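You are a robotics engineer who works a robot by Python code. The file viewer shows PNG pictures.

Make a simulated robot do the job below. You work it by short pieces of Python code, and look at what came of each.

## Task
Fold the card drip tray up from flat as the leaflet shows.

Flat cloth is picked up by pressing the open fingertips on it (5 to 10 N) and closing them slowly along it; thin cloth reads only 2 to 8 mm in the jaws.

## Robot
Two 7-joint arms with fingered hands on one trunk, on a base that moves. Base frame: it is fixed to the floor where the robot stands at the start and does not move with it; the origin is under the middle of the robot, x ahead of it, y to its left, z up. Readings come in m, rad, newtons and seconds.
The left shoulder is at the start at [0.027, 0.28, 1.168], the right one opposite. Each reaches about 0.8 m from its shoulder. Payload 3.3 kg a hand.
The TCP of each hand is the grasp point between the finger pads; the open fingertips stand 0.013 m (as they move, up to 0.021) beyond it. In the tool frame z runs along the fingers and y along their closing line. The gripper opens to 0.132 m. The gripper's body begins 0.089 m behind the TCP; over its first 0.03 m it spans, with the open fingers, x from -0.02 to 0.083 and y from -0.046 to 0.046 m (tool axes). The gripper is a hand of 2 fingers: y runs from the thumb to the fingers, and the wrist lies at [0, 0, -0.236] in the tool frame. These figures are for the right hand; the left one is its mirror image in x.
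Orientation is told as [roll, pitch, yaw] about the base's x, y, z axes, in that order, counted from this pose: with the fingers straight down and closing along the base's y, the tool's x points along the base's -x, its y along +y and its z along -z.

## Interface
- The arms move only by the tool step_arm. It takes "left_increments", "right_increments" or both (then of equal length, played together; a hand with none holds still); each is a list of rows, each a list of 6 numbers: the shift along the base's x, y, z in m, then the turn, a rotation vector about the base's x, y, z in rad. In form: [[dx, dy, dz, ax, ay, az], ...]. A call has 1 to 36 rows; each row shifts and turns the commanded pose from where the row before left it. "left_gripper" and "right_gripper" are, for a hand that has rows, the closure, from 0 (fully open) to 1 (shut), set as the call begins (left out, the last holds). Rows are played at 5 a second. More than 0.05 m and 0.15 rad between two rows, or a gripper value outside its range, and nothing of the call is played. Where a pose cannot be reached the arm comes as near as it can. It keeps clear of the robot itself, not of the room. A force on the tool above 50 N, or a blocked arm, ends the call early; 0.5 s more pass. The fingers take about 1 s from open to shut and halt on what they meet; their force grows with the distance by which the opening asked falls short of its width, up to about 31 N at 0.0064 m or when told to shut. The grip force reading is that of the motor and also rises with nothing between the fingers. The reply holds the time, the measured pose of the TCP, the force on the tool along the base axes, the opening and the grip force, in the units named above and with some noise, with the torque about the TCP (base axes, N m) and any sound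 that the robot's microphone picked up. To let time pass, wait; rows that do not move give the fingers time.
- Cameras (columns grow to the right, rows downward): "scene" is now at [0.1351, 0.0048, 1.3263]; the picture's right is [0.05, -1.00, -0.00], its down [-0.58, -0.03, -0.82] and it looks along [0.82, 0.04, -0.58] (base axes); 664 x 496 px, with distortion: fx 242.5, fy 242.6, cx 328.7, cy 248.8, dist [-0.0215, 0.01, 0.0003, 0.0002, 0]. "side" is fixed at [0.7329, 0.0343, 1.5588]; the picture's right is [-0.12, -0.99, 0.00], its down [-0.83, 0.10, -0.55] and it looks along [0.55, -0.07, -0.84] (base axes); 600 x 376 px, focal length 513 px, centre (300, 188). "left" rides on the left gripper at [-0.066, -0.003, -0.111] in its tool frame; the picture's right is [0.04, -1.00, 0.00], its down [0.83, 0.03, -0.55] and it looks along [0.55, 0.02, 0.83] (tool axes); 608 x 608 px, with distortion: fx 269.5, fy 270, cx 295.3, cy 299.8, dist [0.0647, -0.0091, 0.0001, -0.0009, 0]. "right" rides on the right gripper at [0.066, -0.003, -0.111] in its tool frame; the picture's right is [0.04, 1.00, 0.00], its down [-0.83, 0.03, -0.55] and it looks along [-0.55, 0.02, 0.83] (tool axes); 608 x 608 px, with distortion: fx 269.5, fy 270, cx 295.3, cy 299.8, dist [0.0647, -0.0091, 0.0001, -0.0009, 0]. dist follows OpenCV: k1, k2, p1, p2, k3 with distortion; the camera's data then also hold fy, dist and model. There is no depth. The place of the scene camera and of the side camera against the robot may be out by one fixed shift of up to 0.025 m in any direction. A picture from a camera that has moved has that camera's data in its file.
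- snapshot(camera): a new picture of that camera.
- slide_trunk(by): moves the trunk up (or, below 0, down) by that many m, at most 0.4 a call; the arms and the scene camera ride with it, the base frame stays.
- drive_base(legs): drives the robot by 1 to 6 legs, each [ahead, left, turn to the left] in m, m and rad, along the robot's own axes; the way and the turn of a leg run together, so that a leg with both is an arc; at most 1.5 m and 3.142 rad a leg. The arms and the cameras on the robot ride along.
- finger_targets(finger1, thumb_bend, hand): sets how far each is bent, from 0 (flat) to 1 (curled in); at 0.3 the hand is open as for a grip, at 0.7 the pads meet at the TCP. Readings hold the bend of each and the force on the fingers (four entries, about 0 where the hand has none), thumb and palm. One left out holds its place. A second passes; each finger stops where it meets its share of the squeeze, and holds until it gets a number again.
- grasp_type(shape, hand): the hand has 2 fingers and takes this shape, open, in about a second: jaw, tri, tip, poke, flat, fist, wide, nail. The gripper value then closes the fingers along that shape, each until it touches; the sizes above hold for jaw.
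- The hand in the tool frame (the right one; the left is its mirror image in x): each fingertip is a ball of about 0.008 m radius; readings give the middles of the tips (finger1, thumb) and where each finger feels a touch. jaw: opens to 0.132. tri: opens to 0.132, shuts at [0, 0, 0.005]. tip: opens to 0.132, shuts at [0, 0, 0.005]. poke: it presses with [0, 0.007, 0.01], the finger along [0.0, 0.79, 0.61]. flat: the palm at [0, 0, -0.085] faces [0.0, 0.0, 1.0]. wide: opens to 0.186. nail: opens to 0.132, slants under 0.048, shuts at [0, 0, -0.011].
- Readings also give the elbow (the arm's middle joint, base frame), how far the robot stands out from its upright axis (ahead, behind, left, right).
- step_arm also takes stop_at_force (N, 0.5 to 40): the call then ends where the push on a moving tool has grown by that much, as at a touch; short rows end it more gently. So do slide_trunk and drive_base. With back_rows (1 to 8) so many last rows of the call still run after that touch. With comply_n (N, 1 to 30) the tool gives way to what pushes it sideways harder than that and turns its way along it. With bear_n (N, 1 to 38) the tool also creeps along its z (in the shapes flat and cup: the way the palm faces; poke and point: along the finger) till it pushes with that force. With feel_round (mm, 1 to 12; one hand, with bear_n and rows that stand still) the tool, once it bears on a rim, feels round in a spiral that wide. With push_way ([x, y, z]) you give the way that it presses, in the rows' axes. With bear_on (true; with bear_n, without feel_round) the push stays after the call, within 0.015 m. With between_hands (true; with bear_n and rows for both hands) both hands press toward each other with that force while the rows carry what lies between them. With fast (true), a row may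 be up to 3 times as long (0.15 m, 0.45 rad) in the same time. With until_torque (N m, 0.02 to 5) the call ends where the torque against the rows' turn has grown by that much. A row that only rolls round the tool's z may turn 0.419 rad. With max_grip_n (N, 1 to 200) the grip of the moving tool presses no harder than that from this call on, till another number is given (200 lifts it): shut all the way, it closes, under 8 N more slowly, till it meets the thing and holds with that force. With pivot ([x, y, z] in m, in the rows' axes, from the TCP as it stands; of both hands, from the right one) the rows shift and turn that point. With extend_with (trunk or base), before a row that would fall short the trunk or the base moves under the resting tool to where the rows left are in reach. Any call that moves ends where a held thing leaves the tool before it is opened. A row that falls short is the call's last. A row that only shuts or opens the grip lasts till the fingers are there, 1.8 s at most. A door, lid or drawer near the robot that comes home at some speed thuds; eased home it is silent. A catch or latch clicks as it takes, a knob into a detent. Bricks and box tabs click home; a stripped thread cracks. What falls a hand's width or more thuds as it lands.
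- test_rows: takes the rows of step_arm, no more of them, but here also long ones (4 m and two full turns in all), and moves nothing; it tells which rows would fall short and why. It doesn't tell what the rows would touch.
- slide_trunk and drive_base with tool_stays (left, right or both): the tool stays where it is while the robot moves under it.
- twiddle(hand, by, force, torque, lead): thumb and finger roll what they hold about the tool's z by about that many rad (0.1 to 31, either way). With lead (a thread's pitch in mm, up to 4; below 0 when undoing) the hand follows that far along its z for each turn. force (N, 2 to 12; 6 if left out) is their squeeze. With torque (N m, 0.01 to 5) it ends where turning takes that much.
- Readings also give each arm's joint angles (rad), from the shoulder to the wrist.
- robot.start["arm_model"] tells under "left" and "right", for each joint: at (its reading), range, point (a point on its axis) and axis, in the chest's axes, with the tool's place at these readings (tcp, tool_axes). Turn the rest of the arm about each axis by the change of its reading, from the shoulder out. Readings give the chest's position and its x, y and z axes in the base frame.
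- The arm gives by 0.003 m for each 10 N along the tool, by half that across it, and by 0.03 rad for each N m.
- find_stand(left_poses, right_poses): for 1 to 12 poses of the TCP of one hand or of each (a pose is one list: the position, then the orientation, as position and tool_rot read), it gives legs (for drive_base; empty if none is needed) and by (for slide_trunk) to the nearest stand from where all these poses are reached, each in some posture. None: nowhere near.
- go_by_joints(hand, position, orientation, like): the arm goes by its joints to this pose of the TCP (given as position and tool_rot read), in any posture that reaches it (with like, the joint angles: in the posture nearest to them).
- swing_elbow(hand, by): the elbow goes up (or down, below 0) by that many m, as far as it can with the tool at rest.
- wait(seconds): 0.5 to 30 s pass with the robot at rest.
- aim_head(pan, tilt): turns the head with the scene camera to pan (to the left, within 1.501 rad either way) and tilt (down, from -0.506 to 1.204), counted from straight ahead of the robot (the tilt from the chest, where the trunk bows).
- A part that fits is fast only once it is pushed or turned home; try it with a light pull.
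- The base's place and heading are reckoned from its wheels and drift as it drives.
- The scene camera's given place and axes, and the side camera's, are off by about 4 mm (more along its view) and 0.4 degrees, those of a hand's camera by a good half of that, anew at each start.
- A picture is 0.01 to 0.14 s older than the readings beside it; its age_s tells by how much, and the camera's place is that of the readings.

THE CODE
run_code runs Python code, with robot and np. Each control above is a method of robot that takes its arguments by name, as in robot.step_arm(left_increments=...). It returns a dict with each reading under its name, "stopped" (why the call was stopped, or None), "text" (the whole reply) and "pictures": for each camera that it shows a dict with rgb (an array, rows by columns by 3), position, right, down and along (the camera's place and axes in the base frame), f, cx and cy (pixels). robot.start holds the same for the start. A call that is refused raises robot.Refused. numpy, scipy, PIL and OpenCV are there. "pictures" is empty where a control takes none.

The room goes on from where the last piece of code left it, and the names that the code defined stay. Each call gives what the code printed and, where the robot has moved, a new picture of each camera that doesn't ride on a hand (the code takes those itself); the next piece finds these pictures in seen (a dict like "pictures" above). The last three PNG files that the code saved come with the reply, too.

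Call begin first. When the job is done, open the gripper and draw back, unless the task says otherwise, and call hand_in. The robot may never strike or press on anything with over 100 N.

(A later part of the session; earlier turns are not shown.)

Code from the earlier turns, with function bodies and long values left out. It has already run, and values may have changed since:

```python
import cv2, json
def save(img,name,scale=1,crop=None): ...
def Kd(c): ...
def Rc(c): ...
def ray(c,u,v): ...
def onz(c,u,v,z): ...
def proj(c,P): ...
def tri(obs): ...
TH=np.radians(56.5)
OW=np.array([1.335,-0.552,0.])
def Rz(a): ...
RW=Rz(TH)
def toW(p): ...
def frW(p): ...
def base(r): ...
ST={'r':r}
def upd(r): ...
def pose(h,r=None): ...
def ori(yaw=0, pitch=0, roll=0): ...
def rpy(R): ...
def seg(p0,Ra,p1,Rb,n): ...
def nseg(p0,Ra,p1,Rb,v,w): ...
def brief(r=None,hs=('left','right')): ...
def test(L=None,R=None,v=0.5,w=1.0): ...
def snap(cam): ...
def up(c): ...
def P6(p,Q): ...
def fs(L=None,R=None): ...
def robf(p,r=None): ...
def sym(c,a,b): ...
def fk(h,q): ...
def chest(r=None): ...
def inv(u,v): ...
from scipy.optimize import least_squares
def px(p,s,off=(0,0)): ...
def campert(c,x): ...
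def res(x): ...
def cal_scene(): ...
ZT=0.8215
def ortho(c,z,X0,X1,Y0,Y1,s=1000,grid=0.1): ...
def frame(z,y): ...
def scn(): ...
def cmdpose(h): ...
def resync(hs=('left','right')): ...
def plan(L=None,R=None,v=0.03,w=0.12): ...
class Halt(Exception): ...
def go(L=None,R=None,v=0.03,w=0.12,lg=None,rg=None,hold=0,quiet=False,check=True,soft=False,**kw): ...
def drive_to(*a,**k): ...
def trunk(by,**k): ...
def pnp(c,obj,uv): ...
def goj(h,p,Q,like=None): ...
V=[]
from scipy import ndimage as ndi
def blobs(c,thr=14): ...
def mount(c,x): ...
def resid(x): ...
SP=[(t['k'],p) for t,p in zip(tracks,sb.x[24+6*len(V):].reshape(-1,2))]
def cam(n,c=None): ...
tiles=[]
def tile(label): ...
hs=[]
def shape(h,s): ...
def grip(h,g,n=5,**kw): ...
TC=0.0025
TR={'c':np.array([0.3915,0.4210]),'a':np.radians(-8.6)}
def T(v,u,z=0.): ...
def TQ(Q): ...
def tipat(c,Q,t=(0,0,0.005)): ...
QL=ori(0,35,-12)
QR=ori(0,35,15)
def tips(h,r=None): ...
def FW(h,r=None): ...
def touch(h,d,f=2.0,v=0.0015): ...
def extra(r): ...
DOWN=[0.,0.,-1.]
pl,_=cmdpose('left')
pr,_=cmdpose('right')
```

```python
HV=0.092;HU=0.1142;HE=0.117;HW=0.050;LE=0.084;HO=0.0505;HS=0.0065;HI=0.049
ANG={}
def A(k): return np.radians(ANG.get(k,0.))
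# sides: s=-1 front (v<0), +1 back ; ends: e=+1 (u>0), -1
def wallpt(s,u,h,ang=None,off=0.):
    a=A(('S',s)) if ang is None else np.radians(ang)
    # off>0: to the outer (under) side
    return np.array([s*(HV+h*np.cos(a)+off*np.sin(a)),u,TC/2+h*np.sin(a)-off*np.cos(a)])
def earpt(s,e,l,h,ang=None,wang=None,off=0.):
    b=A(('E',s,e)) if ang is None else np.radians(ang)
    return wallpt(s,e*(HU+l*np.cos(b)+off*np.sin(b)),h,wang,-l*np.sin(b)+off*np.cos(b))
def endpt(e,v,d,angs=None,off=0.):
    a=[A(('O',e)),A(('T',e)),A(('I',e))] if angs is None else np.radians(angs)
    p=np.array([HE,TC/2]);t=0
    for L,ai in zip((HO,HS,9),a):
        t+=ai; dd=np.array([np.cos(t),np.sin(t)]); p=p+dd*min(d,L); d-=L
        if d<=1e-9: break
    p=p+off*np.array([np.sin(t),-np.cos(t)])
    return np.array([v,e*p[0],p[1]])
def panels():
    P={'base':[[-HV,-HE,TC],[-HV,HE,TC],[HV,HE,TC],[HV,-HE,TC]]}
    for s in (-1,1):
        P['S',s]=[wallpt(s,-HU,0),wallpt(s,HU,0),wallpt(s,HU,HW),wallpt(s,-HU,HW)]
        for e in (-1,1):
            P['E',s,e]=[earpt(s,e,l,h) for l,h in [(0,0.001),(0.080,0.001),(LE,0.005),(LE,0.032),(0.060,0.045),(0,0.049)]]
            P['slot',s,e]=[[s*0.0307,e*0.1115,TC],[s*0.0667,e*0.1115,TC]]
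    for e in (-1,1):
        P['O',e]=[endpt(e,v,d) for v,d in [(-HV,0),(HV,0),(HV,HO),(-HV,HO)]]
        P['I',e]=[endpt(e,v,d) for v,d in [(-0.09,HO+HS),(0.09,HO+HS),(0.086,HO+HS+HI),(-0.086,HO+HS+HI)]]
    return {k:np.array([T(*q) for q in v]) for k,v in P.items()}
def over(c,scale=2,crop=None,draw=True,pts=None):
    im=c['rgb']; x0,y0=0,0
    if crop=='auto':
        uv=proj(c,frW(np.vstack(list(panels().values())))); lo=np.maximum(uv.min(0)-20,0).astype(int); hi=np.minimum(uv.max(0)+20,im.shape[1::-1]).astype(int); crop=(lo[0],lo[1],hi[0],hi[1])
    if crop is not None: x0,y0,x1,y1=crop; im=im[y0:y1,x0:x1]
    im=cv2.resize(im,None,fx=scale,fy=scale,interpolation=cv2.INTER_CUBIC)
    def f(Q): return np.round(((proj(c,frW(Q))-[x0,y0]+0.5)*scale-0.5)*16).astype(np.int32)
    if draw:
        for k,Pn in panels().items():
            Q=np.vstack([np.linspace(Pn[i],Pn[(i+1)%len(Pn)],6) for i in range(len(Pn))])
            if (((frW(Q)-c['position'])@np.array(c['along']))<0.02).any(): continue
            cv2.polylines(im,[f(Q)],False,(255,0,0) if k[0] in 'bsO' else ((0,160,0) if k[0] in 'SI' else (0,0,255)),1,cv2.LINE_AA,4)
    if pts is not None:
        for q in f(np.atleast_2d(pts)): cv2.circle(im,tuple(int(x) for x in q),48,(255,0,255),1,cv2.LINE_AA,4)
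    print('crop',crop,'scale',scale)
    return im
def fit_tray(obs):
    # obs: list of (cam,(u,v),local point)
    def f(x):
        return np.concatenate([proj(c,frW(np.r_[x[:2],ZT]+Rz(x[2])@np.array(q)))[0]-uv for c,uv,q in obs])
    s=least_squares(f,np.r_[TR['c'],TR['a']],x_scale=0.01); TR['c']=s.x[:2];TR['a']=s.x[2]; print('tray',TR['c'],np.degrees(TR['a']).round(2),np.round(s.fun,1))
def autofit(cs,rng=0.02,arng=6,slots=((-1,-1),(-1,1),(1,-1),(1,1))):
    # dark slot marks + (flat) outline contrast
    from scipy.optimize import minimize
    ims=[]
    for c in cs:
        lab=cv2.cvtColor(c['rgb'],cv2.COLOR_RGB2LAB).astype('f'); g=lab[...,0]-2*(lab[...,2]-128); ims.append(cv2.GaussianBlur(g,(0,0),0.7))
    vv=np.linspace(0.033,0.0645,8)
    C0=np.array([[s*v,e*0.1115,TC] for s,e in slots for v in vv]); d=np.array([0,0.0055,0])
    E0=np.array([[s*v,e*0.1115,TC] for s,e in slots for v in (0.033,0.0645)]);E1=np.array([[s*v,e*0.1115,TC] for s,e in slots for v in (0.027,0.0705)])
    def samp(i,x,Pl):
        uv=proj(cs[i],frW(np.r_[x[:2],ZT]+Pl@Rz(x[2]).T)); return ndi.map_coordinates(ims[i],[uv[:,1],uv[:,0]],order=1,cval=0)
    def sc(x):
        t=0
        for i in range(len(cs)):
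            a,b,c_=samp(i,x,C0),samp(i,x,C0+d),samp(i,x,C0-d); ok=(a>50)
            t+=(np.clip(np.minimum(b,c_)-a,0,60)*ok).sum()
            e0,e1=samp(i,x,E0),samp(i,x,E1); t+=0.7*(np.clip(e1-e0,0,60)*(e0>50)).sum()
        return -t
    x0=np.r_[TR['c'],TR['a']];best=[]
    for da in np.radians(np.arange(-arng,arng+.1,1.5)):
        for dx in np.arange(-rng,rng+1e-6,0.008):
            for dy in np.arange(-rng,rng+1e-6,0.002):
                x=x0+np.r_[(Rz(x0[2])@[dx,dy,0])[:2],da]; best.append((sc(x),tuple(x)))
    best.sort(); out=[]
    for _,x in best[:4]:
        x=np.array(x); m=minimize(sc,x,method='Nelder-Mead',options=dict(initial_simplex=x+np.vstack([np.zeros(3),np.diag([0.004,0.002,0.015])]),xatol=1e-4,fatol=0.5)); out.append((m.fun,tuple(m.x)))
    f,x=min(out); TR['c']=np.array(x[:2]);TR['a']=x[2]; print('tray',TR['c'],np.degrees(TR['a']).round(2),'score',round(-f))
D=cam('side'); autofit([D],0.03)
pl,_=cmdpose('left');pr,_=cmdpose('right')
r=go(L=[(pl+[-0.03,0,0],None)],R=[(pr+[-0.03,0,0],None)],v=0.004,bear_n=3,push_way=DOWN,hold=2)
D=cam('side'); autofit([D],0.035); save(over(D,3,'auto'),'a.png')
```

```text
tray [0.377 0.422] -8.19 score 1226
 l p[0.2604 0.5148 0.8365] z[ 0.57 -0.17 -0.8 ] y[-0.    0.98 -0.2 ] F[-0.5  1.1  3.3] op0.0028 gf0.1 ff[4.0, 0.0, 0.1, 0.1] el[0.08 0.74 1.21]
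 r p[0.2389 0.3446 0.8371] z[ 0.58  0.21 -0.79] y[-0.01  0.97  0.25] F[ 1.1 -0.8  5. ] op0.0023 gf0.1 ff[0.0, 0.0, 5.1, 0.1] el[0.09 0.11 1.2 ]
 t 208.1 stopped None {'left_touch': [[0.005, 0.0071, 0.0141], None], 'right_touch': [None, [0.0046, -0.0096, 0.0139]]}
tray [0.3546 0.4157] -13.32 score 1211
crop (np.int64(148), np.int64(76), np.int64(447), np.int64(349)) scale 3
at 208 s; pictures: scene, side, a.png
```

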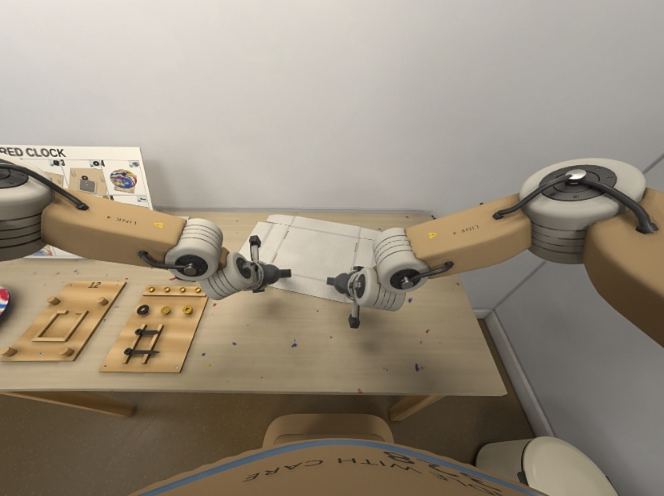

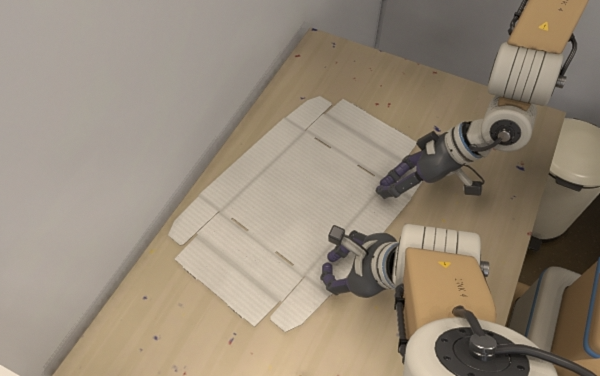

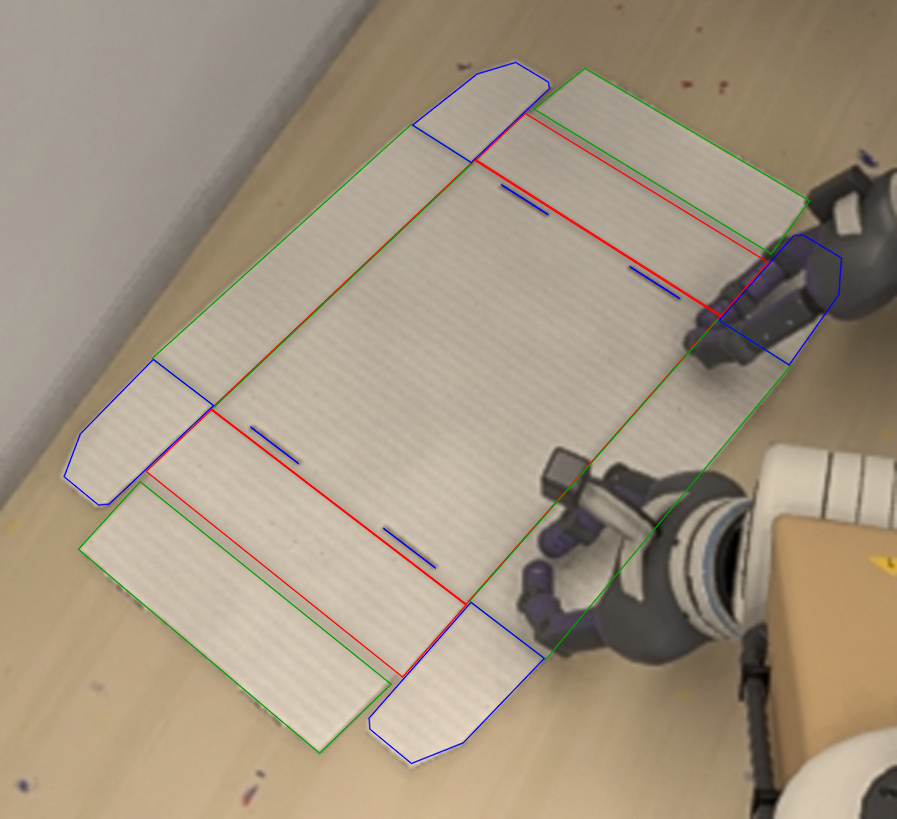

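```python
def lift(hs,d=0.03,v=0.02):
    return go(**{h[0].upper():(cmdpose(h)[0]+[0,0,d],None) for h in hs},v=v,quiet=True)
lift(('left','right'),0.015)
QL=ori(0,28,-8);QR=ori(0,28,10)
go(L=tipat(T(-0.04,0.08,0.016),QL),R=tipat(T(-0.04,-0.08,0.016),QR),v=0.015,hold=2,quiet=True)
def press2(f=3.0,n=12):
    return go(L=(None,None),R=(None,None),hold=n,bear_n=f,push_way=DOWN,check=False)
press2()
def carry(dc,da,v=0.005,f=3.0):
    c=np.r_[TR['c'],0]; out={}
    n=max(1,int(abs(da)/0.15)+1)
    for h in ('left','right'):
        p,Q=cmdpose(h); out[h[0].upper()]=[(c+np.r_[dc,0]*k/n+Rz(da*k/n)@(p-c),None) for k in range(1,n+1)]
    go(**out,v=v,bear_n=f,push_way=DOWN)
    TR['c']=TR['c']+dc;TR['a']+=da; print('expect',TR['c'],np.degrees(TR['a']))
carry(np.array([-0.05,-0.01]),np.radians(13))
D=cam('side'); autofit([D],0.03,9); save(over(D,3,'auto'),'a.png')
```

```text
l p[0.3347 0.5008 0.8376] z[ 0.47 -0.12 -0.87] y[-0.    0.99 -0.14] F[-1.   0.8  2.9] op0.0033 gf0.2 ff[3.5, 0.0, 0.0, 0.0] el[0.09 0.68 1.21]
 r p[0.2921 0.347  0.839 ] z[ 0.46  0.16 -0.87] y[0.   0.98 0.18] F[-0.2  0.9  1.6] op0.0025 gf0.1 ff[0.0, 0.1, 2.4, 0.0] el[0.09 0.13 1.2 ]
 t 213.3 stopped None {'left_touch': [[0.0048, 0.0064, 0.0136], None], 'right_touch': [None, [0.0057, -0.0104, 0.0141]]}
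 l p[0.2669 0.4852 0.8365] z[ 0.47 -0.12 -0.87] y[-0.    0.99 -0.14] F[0.5 0.5 2.9] op0.0035 gf0.1 ff[2.2, 0.1, 0.0, 0.0] el[0.09 0.69 1.22]
 r p[0.2604 0.3238 0.8379] z[ 0.47  0.16 -0.87] y[-0.    0.98  0.18] F[ 1.1 -0.1  3.1] op0.0016 gf0.1 ff[0.0, 0.0, 3.0, 0.0] el[0.09 0.1  1.21]
 t 217.0 stopped None {'left_touch': [[0.0053, 0.0072, 0.0144], None], 'right_touch': [None, [0.0039, -0.0116, 0.0128]]}
expect [0.3046 0.4057] -0.322082457637493
tray [0.3453 0.4136] -12.14 score 1061
crop (np.int64(154), np.int64(76), np.int64(452), np.int64(351)) scale 3
at 217 s; pictures: scene, side, a.png
```

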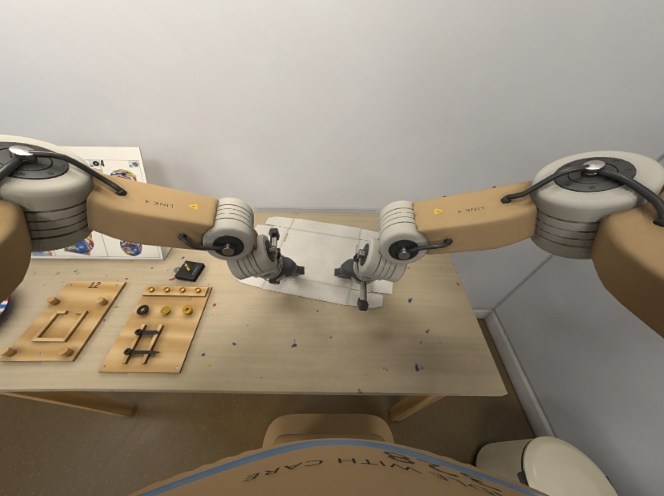

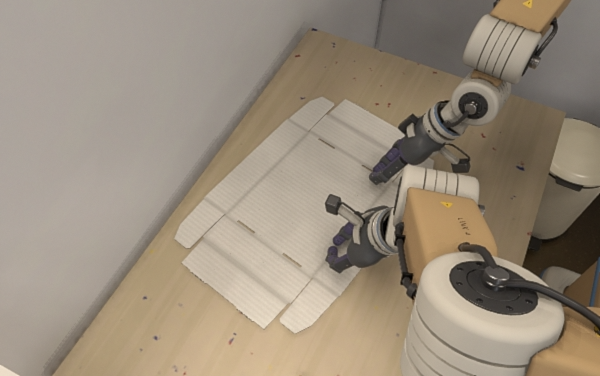

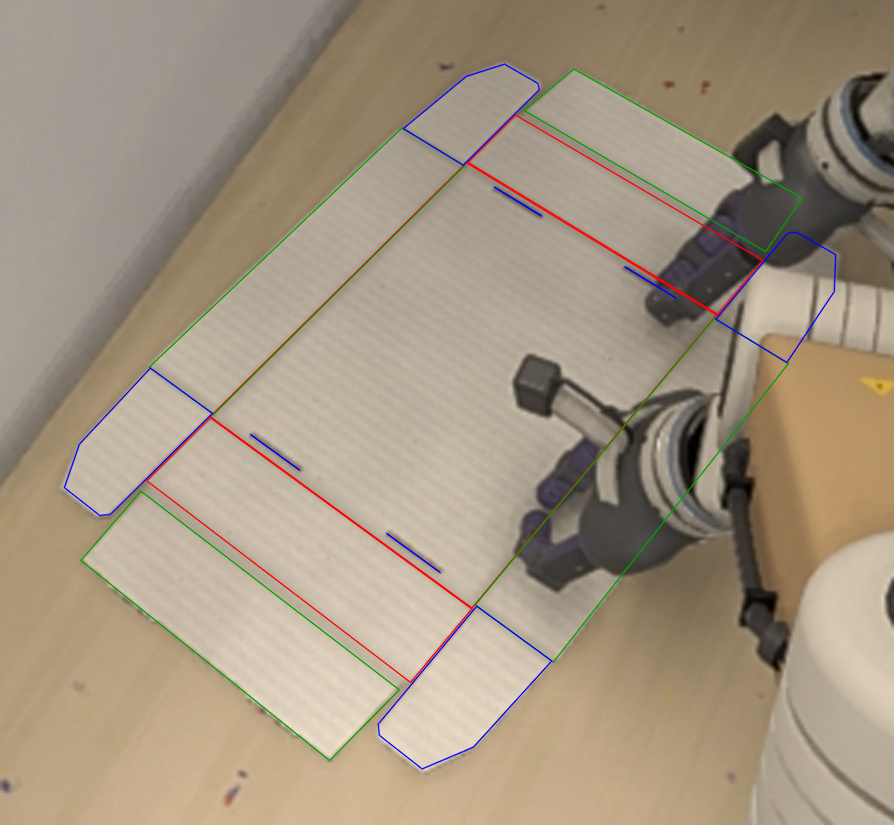

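```python
lift(('left','right'),0.05)
go(R=([0.15,0.12,0.98],ori(0,10)),quiet=True)
QL=TQ(ori(0,25))
go(L=tipat(T(-0.035,0.0,0.05),QL),lg=0.0,hold=3,quiet=True)
go(L=tipat(T(-0.035,0.0,0.015),QL),v=0.01,hold=1,quiet=True)
go(L=(None,None),hold=12,bear_n=4,push_way=DOWN,check=False)
def carry1(h,dc,da,v=0.005,f=4.0):
    c=np.r_[TR['c'],0]; n=max(1,int(abs(da)/0.15)+1); p,Q=cmdpose(h)
    go(**{h[0].upper():[(c+np.r_[dc,0]*k/n+Rz(da*k/n)@(p-c),Rz(da*k/n)@Q) for k in range(1,n+1)]},v=v,w=0.04,bear_n=f,push_way=DOWN)
    TR['c']=TR['c']+dc;TR['a']+=da; print('expect',TR['c'],np.degrees(TR['a']))
carry1('left',np.array([-0.04,0]),0)
D=cam('side'); autofit([D],0.04,6); save(over(D,3,'auto'),'a.png')
```

```text
l p[0.3079 0.4213 0.8351] z[ 0.41 -0.09 -0.91] y[ 0.22  0.98 -0.  ] F[0.3 1.  5. ] op0.1312 gf0.2 ff[1.4, 0.1, 2.5, 0.0] el[0.09 0.6  1.21]
 t 227.2 stopped None {'left_touch': [[0.0041, 0.0798, 0.0109], [0.0046, -0.0811, 0.0107]]}
 l p[0.2674 0.42   0.8337] z[ 0.41 -0.09 -0.91] y[0.22 0.98 0.  ] F[-0.1  1.1  4.6] op0.1312 gf0.0 ff[1.3, 0.1, 2.6, 0.0] el[0.09 0.62 1.22]
 t 229.3 stopped None {'left_touch': [[0.0042, 0.0787, 0.0112], [0.005, -0.0813, 0.0107]]}
expect [0.3053 0.4136] -12.14378667561015
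tray [0.3418 0.413 ] -12.21 score 1078
crop (np.int64(156), np.int64(77), np.int64(454), np.int64(352)) scale 3
at 229 s; pictures: scene, side, a.png
```

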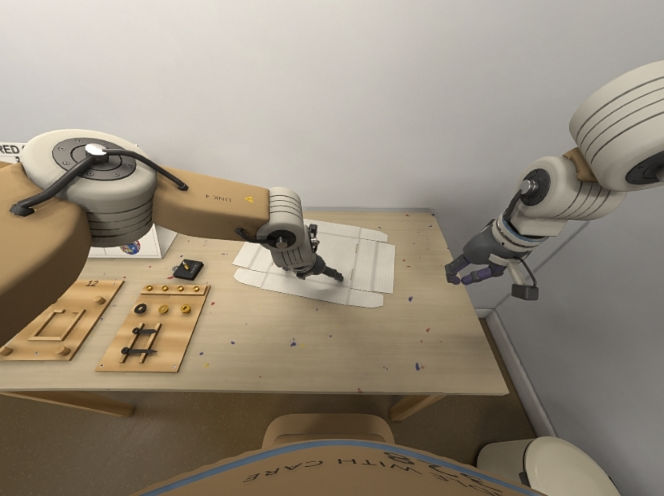

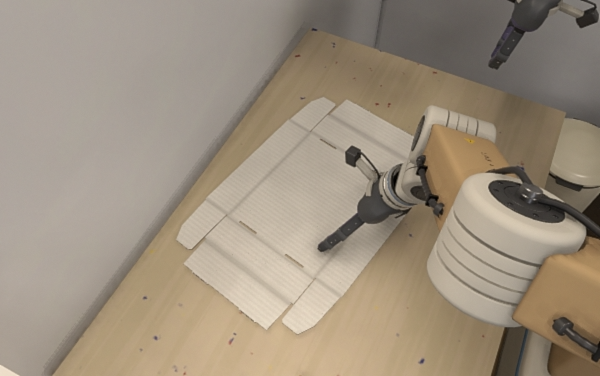

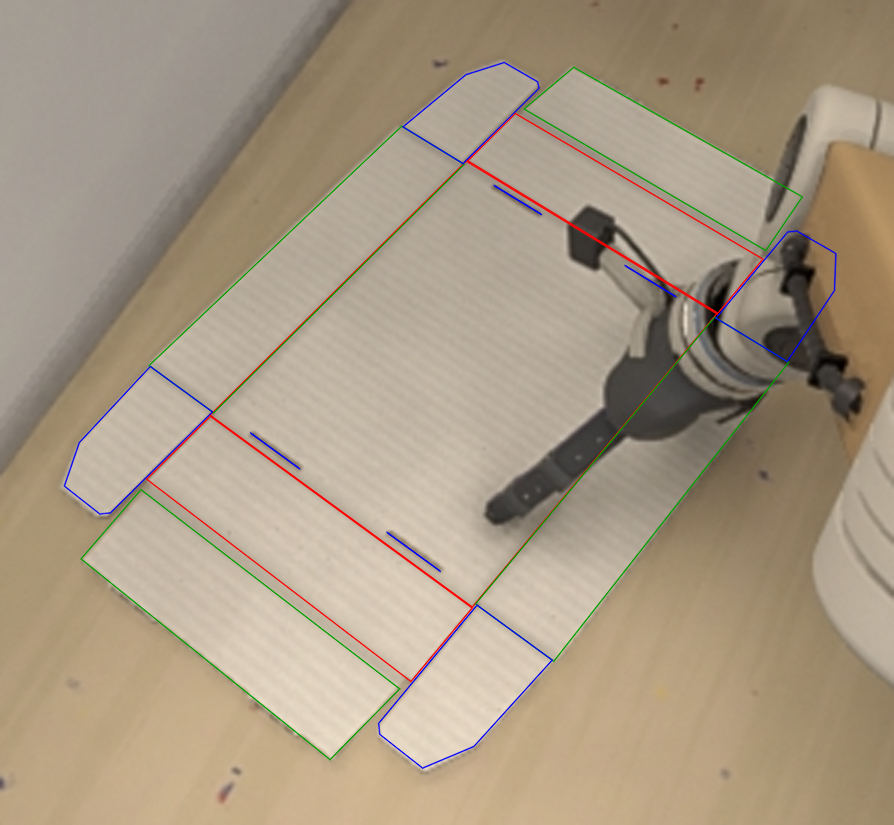

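```python
lift(('left',),0.03)
r=shape('left','wide'); print(r['left_fingertips'],r['left_bend'])
tz=np.mean(np.array(r['left_fingertips'])[:,2])
QL=TQ(ori(0,22))
go(L=tipat(T(-0.035,0.0,0.016),QL,(0,0,tz)),v=0.01,hold=1,quiet=True)
go(L=(None,None),hold=12,bear_n=5,push_way=DOWN,check=False)
carry1('left',np.array([-0.04,0]),0,f=5)
D=cam('side'); autofit([D],0.04,4); save(snap('left'),'a.png')
```

```text
[[0.0001, 0.1023, -0.0125], [-0.0004, -0.101, -0.015]] [0.01, 0.0]
 l p[0.3118 0.4207 0.8156] z[ 0.37 -0.07 -0.93] y[0.21 0.98 0.01] F[-0.3 -0.3  4.2] op0.1841 gf0.0 ff[3.3, 0.0, 1.8, 0.0] el[0.09 0.59 1.19]
 t 235.6 stopped None {'left_touch': [[0.002, 0.1015, -0.0074], [0.0028, -0.1011, -0.0073]]}
 l p[0.2729 0.4214 0.8165] z[ 0.37 -0.07 -0.93] y[0.21 0.98 0.01] F[2.5 0.2 6.1] op0.1842 gf0.0 ff[4.1, 0.0, 2.3, 0.1] el[0.09 0.6  1.2 ]
 t 237.7 stopped None {'left_touch': [[0.0028, 0.1019, -0.0074], [0.0034, -0.1012, -0.0091]]}
expect [0.3018 0.413 ] -12.207875191806849
tray [0.3267 0.4127] -11.26 score 948
at 238 s; pictures: scene, side, a.png
```

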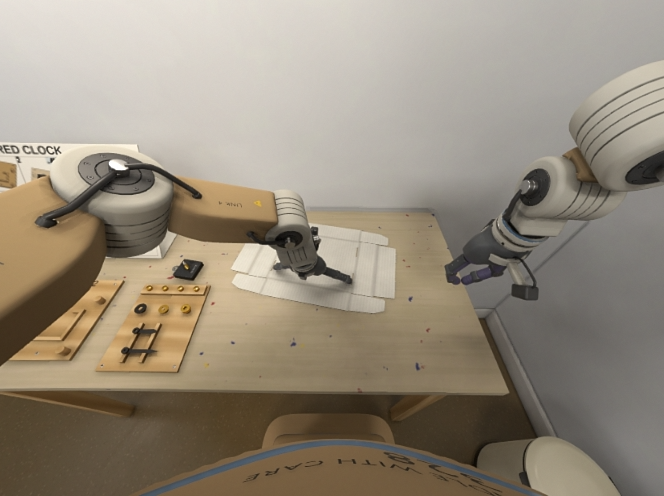

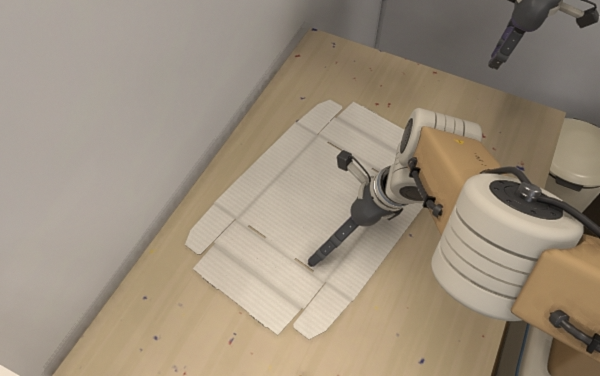

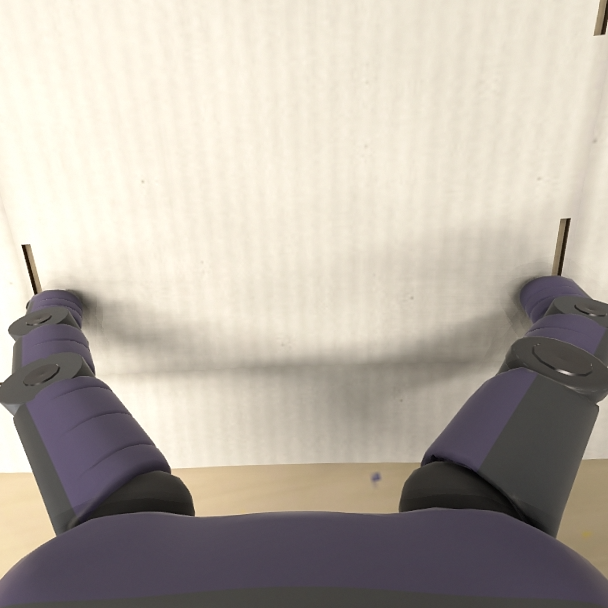

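```python
lift(('left',),0.05)
shape('left','jaw')
QL=TQ(ori(0,20,-22))
go(L=tipat(T(-0.055,0.07,0.06),QL),lg=0.98,hold=3,quiet=True)
shape('right','nail'); grip('right',0.66,5)
QN=TQ(ori(90,6))
ft=np.array(ST['r']['right_fingertips']); print(ft,ST['r']['right_opening'])
go(R=[tipat(T(-0.16,-0.06,0.10),QN,ft[0]),tipat(T(-0.158,-0.06,0.02),QN,ft[0])],hold=2)
go(L=tipat(T(-0.055,0.07,0.016),QL),v=0.015,hold=1,quiet=True)
def holddown(h,f=6,n=10):
    return go(**{h[0].upper():(None,None)},hold=n,bear_n=f,bear_on=True,push_way=DOWN,check=False)
holddown('left')
save(over(cam('right'),2),'a.png')
```

```text
!! off left [-0.0034 -0.0005 -0.0025] 0.007
[[ 0.0002  0.0306 -0.0109]
 [-0.0005 -0.0303 -0.0112]] 0.0431
Traceback (most recent call last):
  File "code49", line 9, in <module>
    go(R=[tipat(T(-0.16,-0.06,0.10),QN,ft[0]),tipat(T(-0.158,-0.06,0.02),QN,ft[0])],hold=2)
    ~~^^^^^^^^^^^^^^^^^^^^^^^^^^^^^^^^^^^^^^^^^^^^^^^^^^^^^^^^^^^^^^^^^^^^^^^^^^^^^^^^^^^^^
  File "code28", line 28, in go
    if 'every row is in reach' not in t['text']: raise Halt('TEST: '+t['text'])
                                                 ^^^^^^^^^^^^^^^^^^^^^^^^^^^^^^
Halt: TEST: right hand would fall short: row 12 (row 12: the arm would meet the robot's body; short by 0.017 m and 0.087 rad; the last pose is in reach with the trunk moved by -0.1 m; with extend_with the robot looks for a place from which the rows are in reach)
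right fingertips at the last pose, as now bent (base frame): [[1.1, -0.205, 0.84], [1.143, -0.162, 0.847]]
at 247 s; pictures: scene, side
```

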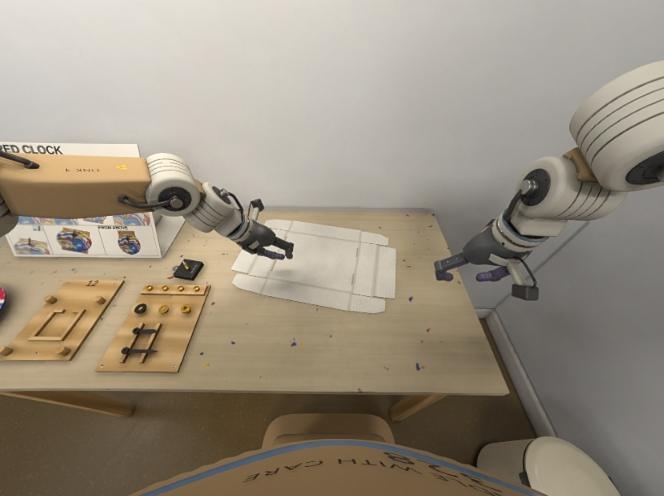

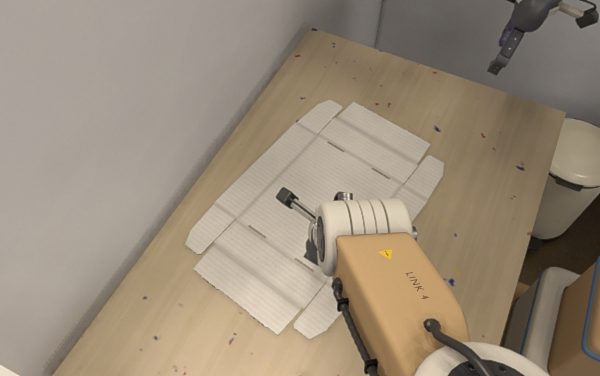

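```python
print(ST['r']['chest position'])
trunk(-0.08,tool_stays='both'); brief(); print(ST['r']['chest position'],ST['r']['left_joint angles'],ST['r']['right_joint angles'])
UN=-0.08
go(R=[tipat(T(-0.16,UN,0.10),QN,ft[0]),tipat(T(-0.158,UN,0.02),QN,ft[0])],hold=2)
go(L=tipat(T(-0.055,0.07,0.016),QL),v=0.015,hold=1,quiet=True)
def holddown(h,f=6,n=10):
    return go(**{h[0].upper():(None,None)},hold=n,bear_n=f,bear_on=True,push_way=DOWN,check=False)
holddown('left')
save(over(cam('right'),2),'a.png')
```

```text
[0.9087, -0.5244, 1.2274]
 l p[0.2843 0.4947 0.8841] z[ 0.26 -0.42 -0.87] y[ 0.18  0.91 -0.38] F[-0.3 -0.1  0. ] op0.0021 gf0.1 ff[0.1, 0.1, 0.0, 0.1] el[0.07 0.77 1.19]
 r p[0.1497 0.1227 0.9798] z[ 0.17 -0.   -0.99] y[ 0.  1. -0.] F[ 0.5 -0.3  1.1] op0.0473 gf0.0 ff[0.1, 0.0, 0.0, 0.0] el[ 0.01 -0.06  1.3 ]
 t 249.2 stopped None {}
[0.911, -0.5206, 1.1483] [1.827, 0.508, -1.923, 1.602, -0.798, 0.119, -2.108] [2.313, 0.644, -1.916, 2.157, -1.326, 0.333, 1.489]
 r p[0.19   0.3588 0.8318] z[ 0.1  -0.02 -0.99] y[-0.98  0.19 -0.1 ] F[-0.  -0.7  0.1] op0.0474 gf0.0 ff[0.0, 0.0, 0.0, 0.0] el[0.08 0.19 1.21]
 t 253.3 stopped None {}
 l p[0.2863 0.493  0.8368] z[ 0.27 -0.41 -0.87] y[ 0.18  0.91 -0.38] F[-0.1  0.2  6.8] op0.0023 gf0.2 ff[7.1, 0.1, 0.0, 0.0] el[0.08 0.76 1.17]
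 t 257.6 stopped None {'left_touch': [[0.0047, 0.0066, 0.0136], None]}
crop None scale 2
at 258 s; pictures: scene, side, a.png
```

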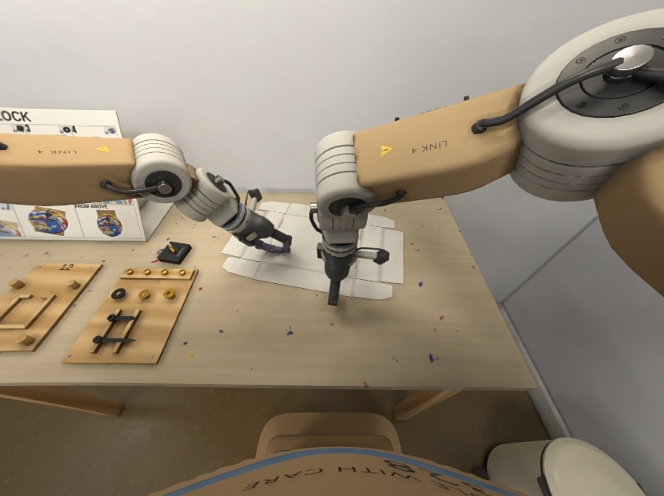

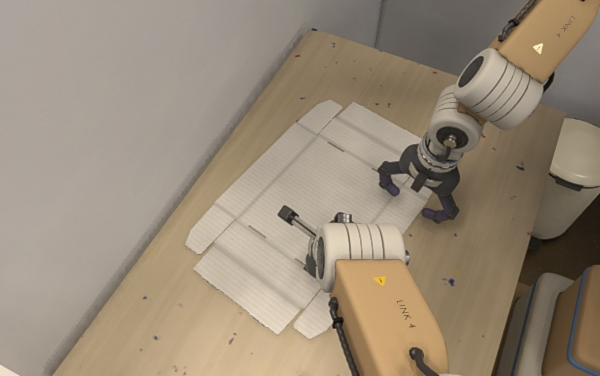

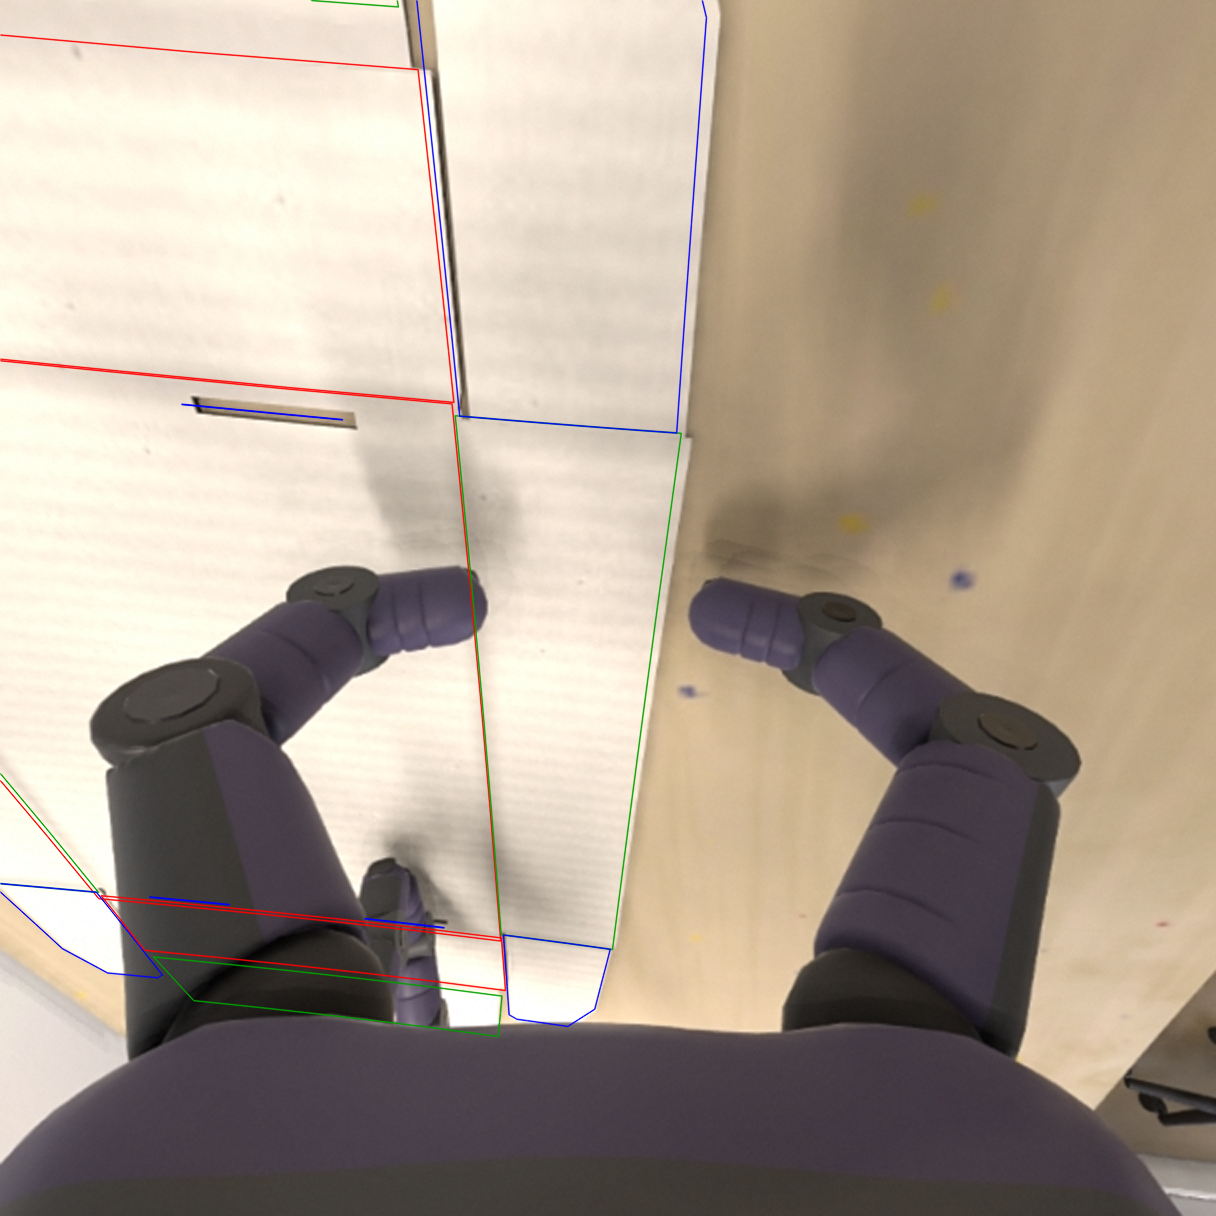

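```python
go(R=tipat(T(-0.156,UN,0.012),QN,ft[0]),v=0.004,quiet=True)
def bear(h,f,n=8,way=DOWN,**k): return go(**{h[0].upper():(None,None)},hold=n,bear_n=f,push_way=way,check=False,**k)
bear('right',2.5,10); print(tips('right'))
def loc(p): return (np.array(p)-np.r_[TR['c'],ZT])@Rz(TR['a'])
for i in range(4):
    p,Q=cmdpose('right')
    r=go(R=(p+Rz(TR['a'])@[0.004,0,0],None),v=0.001,bear_n=2.5,push_way=DOWN,hold=2,quiet=True,check=False)
    print(loc(tips('right'))[0],FW('right').round(1),r['right_finger forces'],r.get('right_touch'),FW('left').round(1))
save(over(cam('right'),3,(150,150,500,450)),'a.png')
```

```text
r p[0.1889 0.358  0.8194] z[ 0.1  -0.02 -0.99] y[-0.98  0.19 -0.1 ] F[-1.   0.6  4.1] op0.0429 gf0.0 ff[4.2, 0.1, 0.0, 0.1] el[0.08 0.19 1.21]
 t 261.0 stopped None {'left_touch': [[0.0056, 0.0077, 0.0147], None], 'right_touch': [[-0.0007, 0.0265, -0.0035], None]}
[[0.1578 0.3638 0.8271]
 [0.2175 0.3531 0.8336]]
[-0.1519 -0.0806  0.007 ] [-0.7  0.6  1.4] [1.9, 0.0, 0.1, 0.1, 0.0, 0.0] [[-0.0001, 0.0269, -0.0017], None] [-1.1 -1.7  6.3]
[-0.1469 -0.0798  0.0062] [-2.1 -0.1  2.3] [3.0, 0.1, 0.1, 0.1, 0.0, 0.0] [[-0.0003, 0.0266, -0.0022], None] [-1.1 -1.7  6. ]
[-0.1437 -0.0799  0.007 ] [-3.5 -1.   2.1] [4.2, 0.0, 0.0, 0.0, 0.0, 0.1] [[-0.0022, 0.0271, -0.0033], None] [1.4 0.6 5.9]
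[-0.1357 -0.0798  0.0062] [ 0.3 -0.5  0.8] [1.1, 0.1, 0.0, 0.0, 0.1, 0.0] [[-0.0014, 0.0259, -0.0037], None] [0.  0.9 6.1]
crop (150, 150, 500, 450) scale 3
at 268 s; pictures: scene, side, a.png
```

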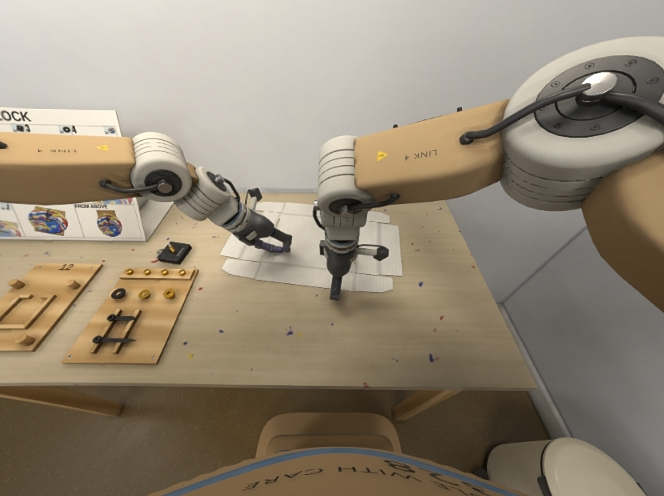

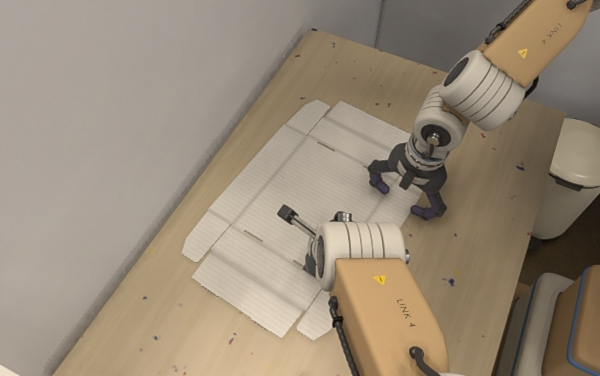

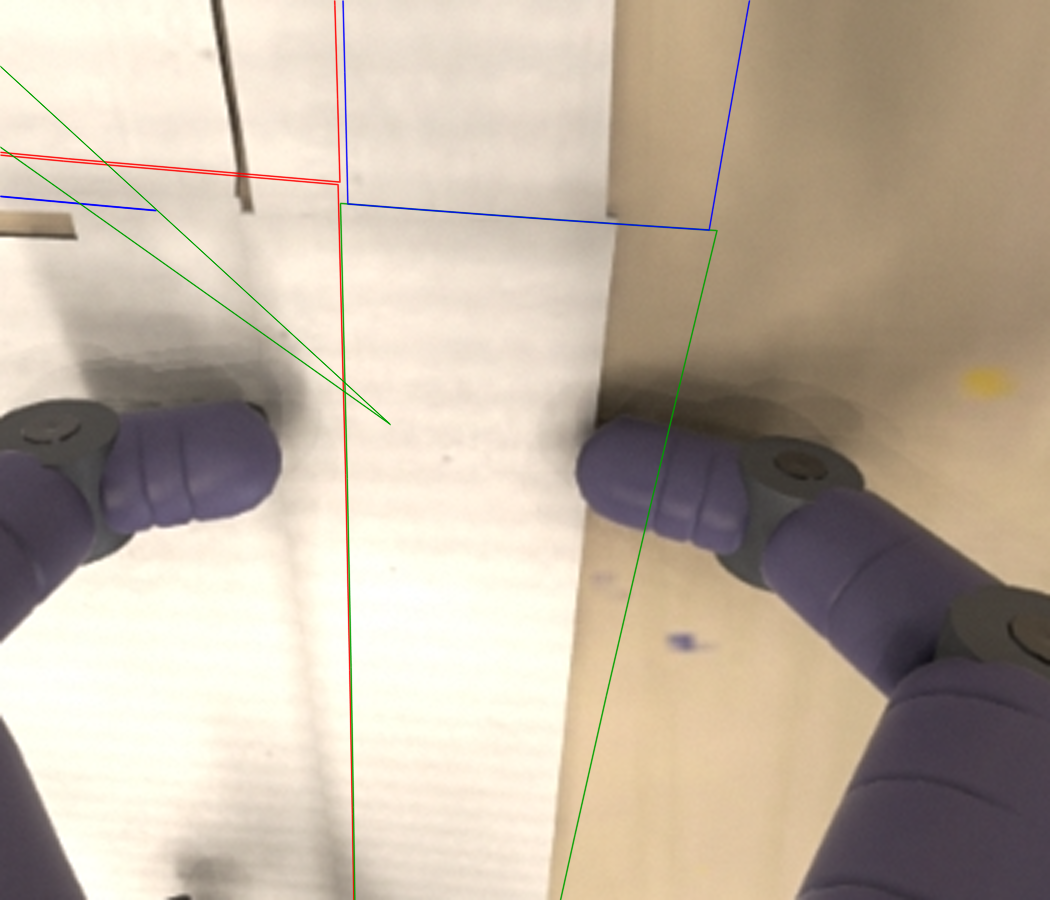

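```python
p,Q=cmdpose('right'); go(R=(p+[-0.008,0,0.002],None),quiet=True)
resync(); lift(('left','right'),0.06)
shape('right','jaw')
go(L=([0.28,0.66,0.93],ori(0,40)),R=([0.25,0.14,0.93],ori(0,40)),lg=0.0,rg=0.0,hold=2)
D=cam('side'); TR['a']=np.radians(-6); autofit([D,cam('scene')],0.02,6); save(over(D,3,'auto'),'a.png')
def register(cs=None,apply=True):
    global OW,TH,RW
    cs=cs or [cam('scene')]; M=[]
    for c in cs:
        for k,u,v,p,w in blobs(c): M.append((k,p[:2]))
    S=np.array([p for k,p in SP]); best=(0,None)
    for k,p in M:
        for k2,q in SP:
            if k==k2 and np.linalg.norm(p-q)<0.05:
                d=q-p; pr=[(pp,S[np.argmin(np.linalg.norm(S-pp-d,axis=1))]) for _,pp in M if np.min(np.linalg.norm(S-pp-d,axis=1))<0.005]
                if len(pr)>best[0]: best=(len(pr),pr)
    if best[0]<3: print('register failed',best[0]); return
    a=np.array([x for x,y in best[1]]);b=np.array([y for x,y in best[1]]); ca,cb=a.mean(0),b.mean(0)
    H=(a-ca).T@(b-cb); th=np.arctan2(H[0,1]-H[1,0],H[0,0]+H[1,1]); R2=Rz(th)[:2,:2]; t=cb-R2@ca
    print('register n',best[0],'shift',(cb-ca).round(4),'deg',np.degrees(th).round(2),'rms',np.sqrt(((a@R2.T+t-b)**2).sum(1).mean()).round(4))
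    if apply:
        TH=TH-th; RW=Rz(TH); OW=OW-RW@np.r_[t,0]; resync()
register(apply=False)
```

```text
!! off left [-0.0008  0.0012 -0.0044] 0.002
 l p[0.2803 0.6573 0.9282] z[ 0.64  0.   -0.77] y[-0.  1.  0.] F[ 0.4 -0.7 -0.1] op0.1313 gf0.0 ff[0.0, 0.0, 0.1, 0.1] el[0.01 0.84 1.23]
 r p[0.2479 0.139  0.9301] z[ 0.65 -0.   -0.76] y[-0.  1. -0.] F[ 0.1 -0.  -1.4] op0.131 gf0.0 ff[0.0, 0.0, 0.1, 0.0] el[ 0.05 -0.05  1.25]
 t 275.3 stopped None {}
tray [0.3334 0.418 ] -7.57 score 1819
crop (np.int64(162), np.int64(79), np.int64(453), np.int64(359)) scale 3
register n 8 shift [0.     0.0001] deg 0.05 rms 0.0011
at 275 s; pictures: scene, side, a.png
```

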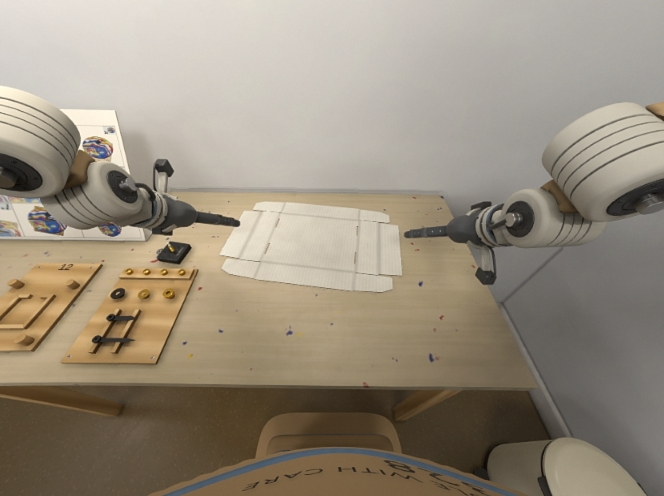

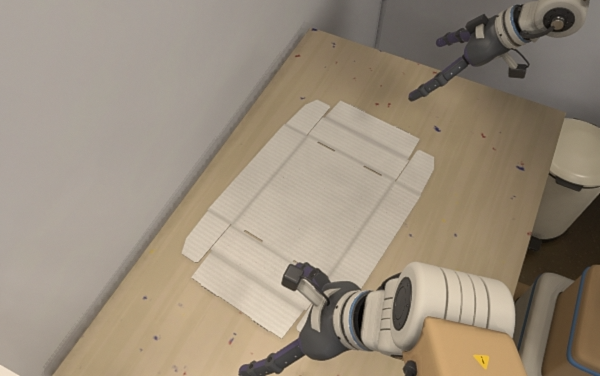

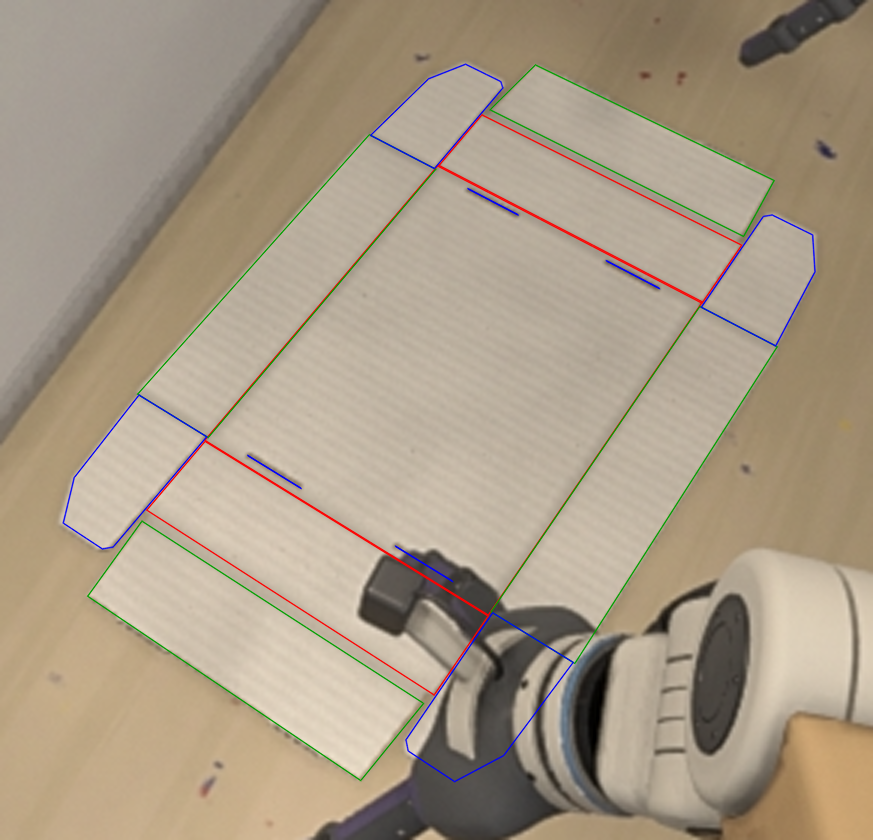

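```python
grip('left',0.3,3);grip('right',0.3,3)
fl=np.array(ST['r']['left_fingertips']);fr=np.array(ST['r']['right_fingertips']);print(fl,fr)
QL=ori(0,50,-12);QR=ori(0,36,10)
go(L=[tipat(T(0.100,0.2095,0.06),QL,fl[0]),tipat(T(0.100,0.2095,0.016),QL,fl[0])],R=[tipat(T(0.100,-0.2095,0.06),QR,fr[1]),tipat(T(0.100,-0.2095,0.016),QR,fr[1])],v=0.02,hold=2)
print(loc(tips('left')),loc(tips('right')))
save(np.hstack([over(cam('left'),1.3),over(cam('right'),1.3)]),'a.png')
```

```text
[[ 0.001   0.054   0.0055]
 [ 0.0001 -0.056   0.0034]] [[ 0.0001  0.0535  0.0044]
 [-0.0003 -0.0549  0.0051]]
 l p[0.4573 0.5585 0.8498] z[ 0.77 -0.14 -0.63] y[ 0.    0.98 -0.21] F[1.  0.5 0.6] op0.0919 gf0.1 ff[0.0, 0.1, 0.0, 0.0] el[0.09 0.73 1.13]
 r p[0.4019 0.2494 0.8508] z[ 0.59  0.14 -0.8 ] y[0.   0.98 0.18] F[-0.  -0.1  0.1] op0.0891 gf0.1 ff[0.1, 0.0, 0.1, 0.0] el[0.1  0.06 1.16]
 t 282.7 stopped None {}
[[0.1012 0.2074 0.0126]
 [0.1139 0.1011 0.038 ]] [[ 0.0857 -0.1049  0.0351]
 [ 0.1001 -0.2106  0.0158]]
crop None scale 1.3
crop None scale 1.3
at 283 s; pictures: scene, side, a.png
```

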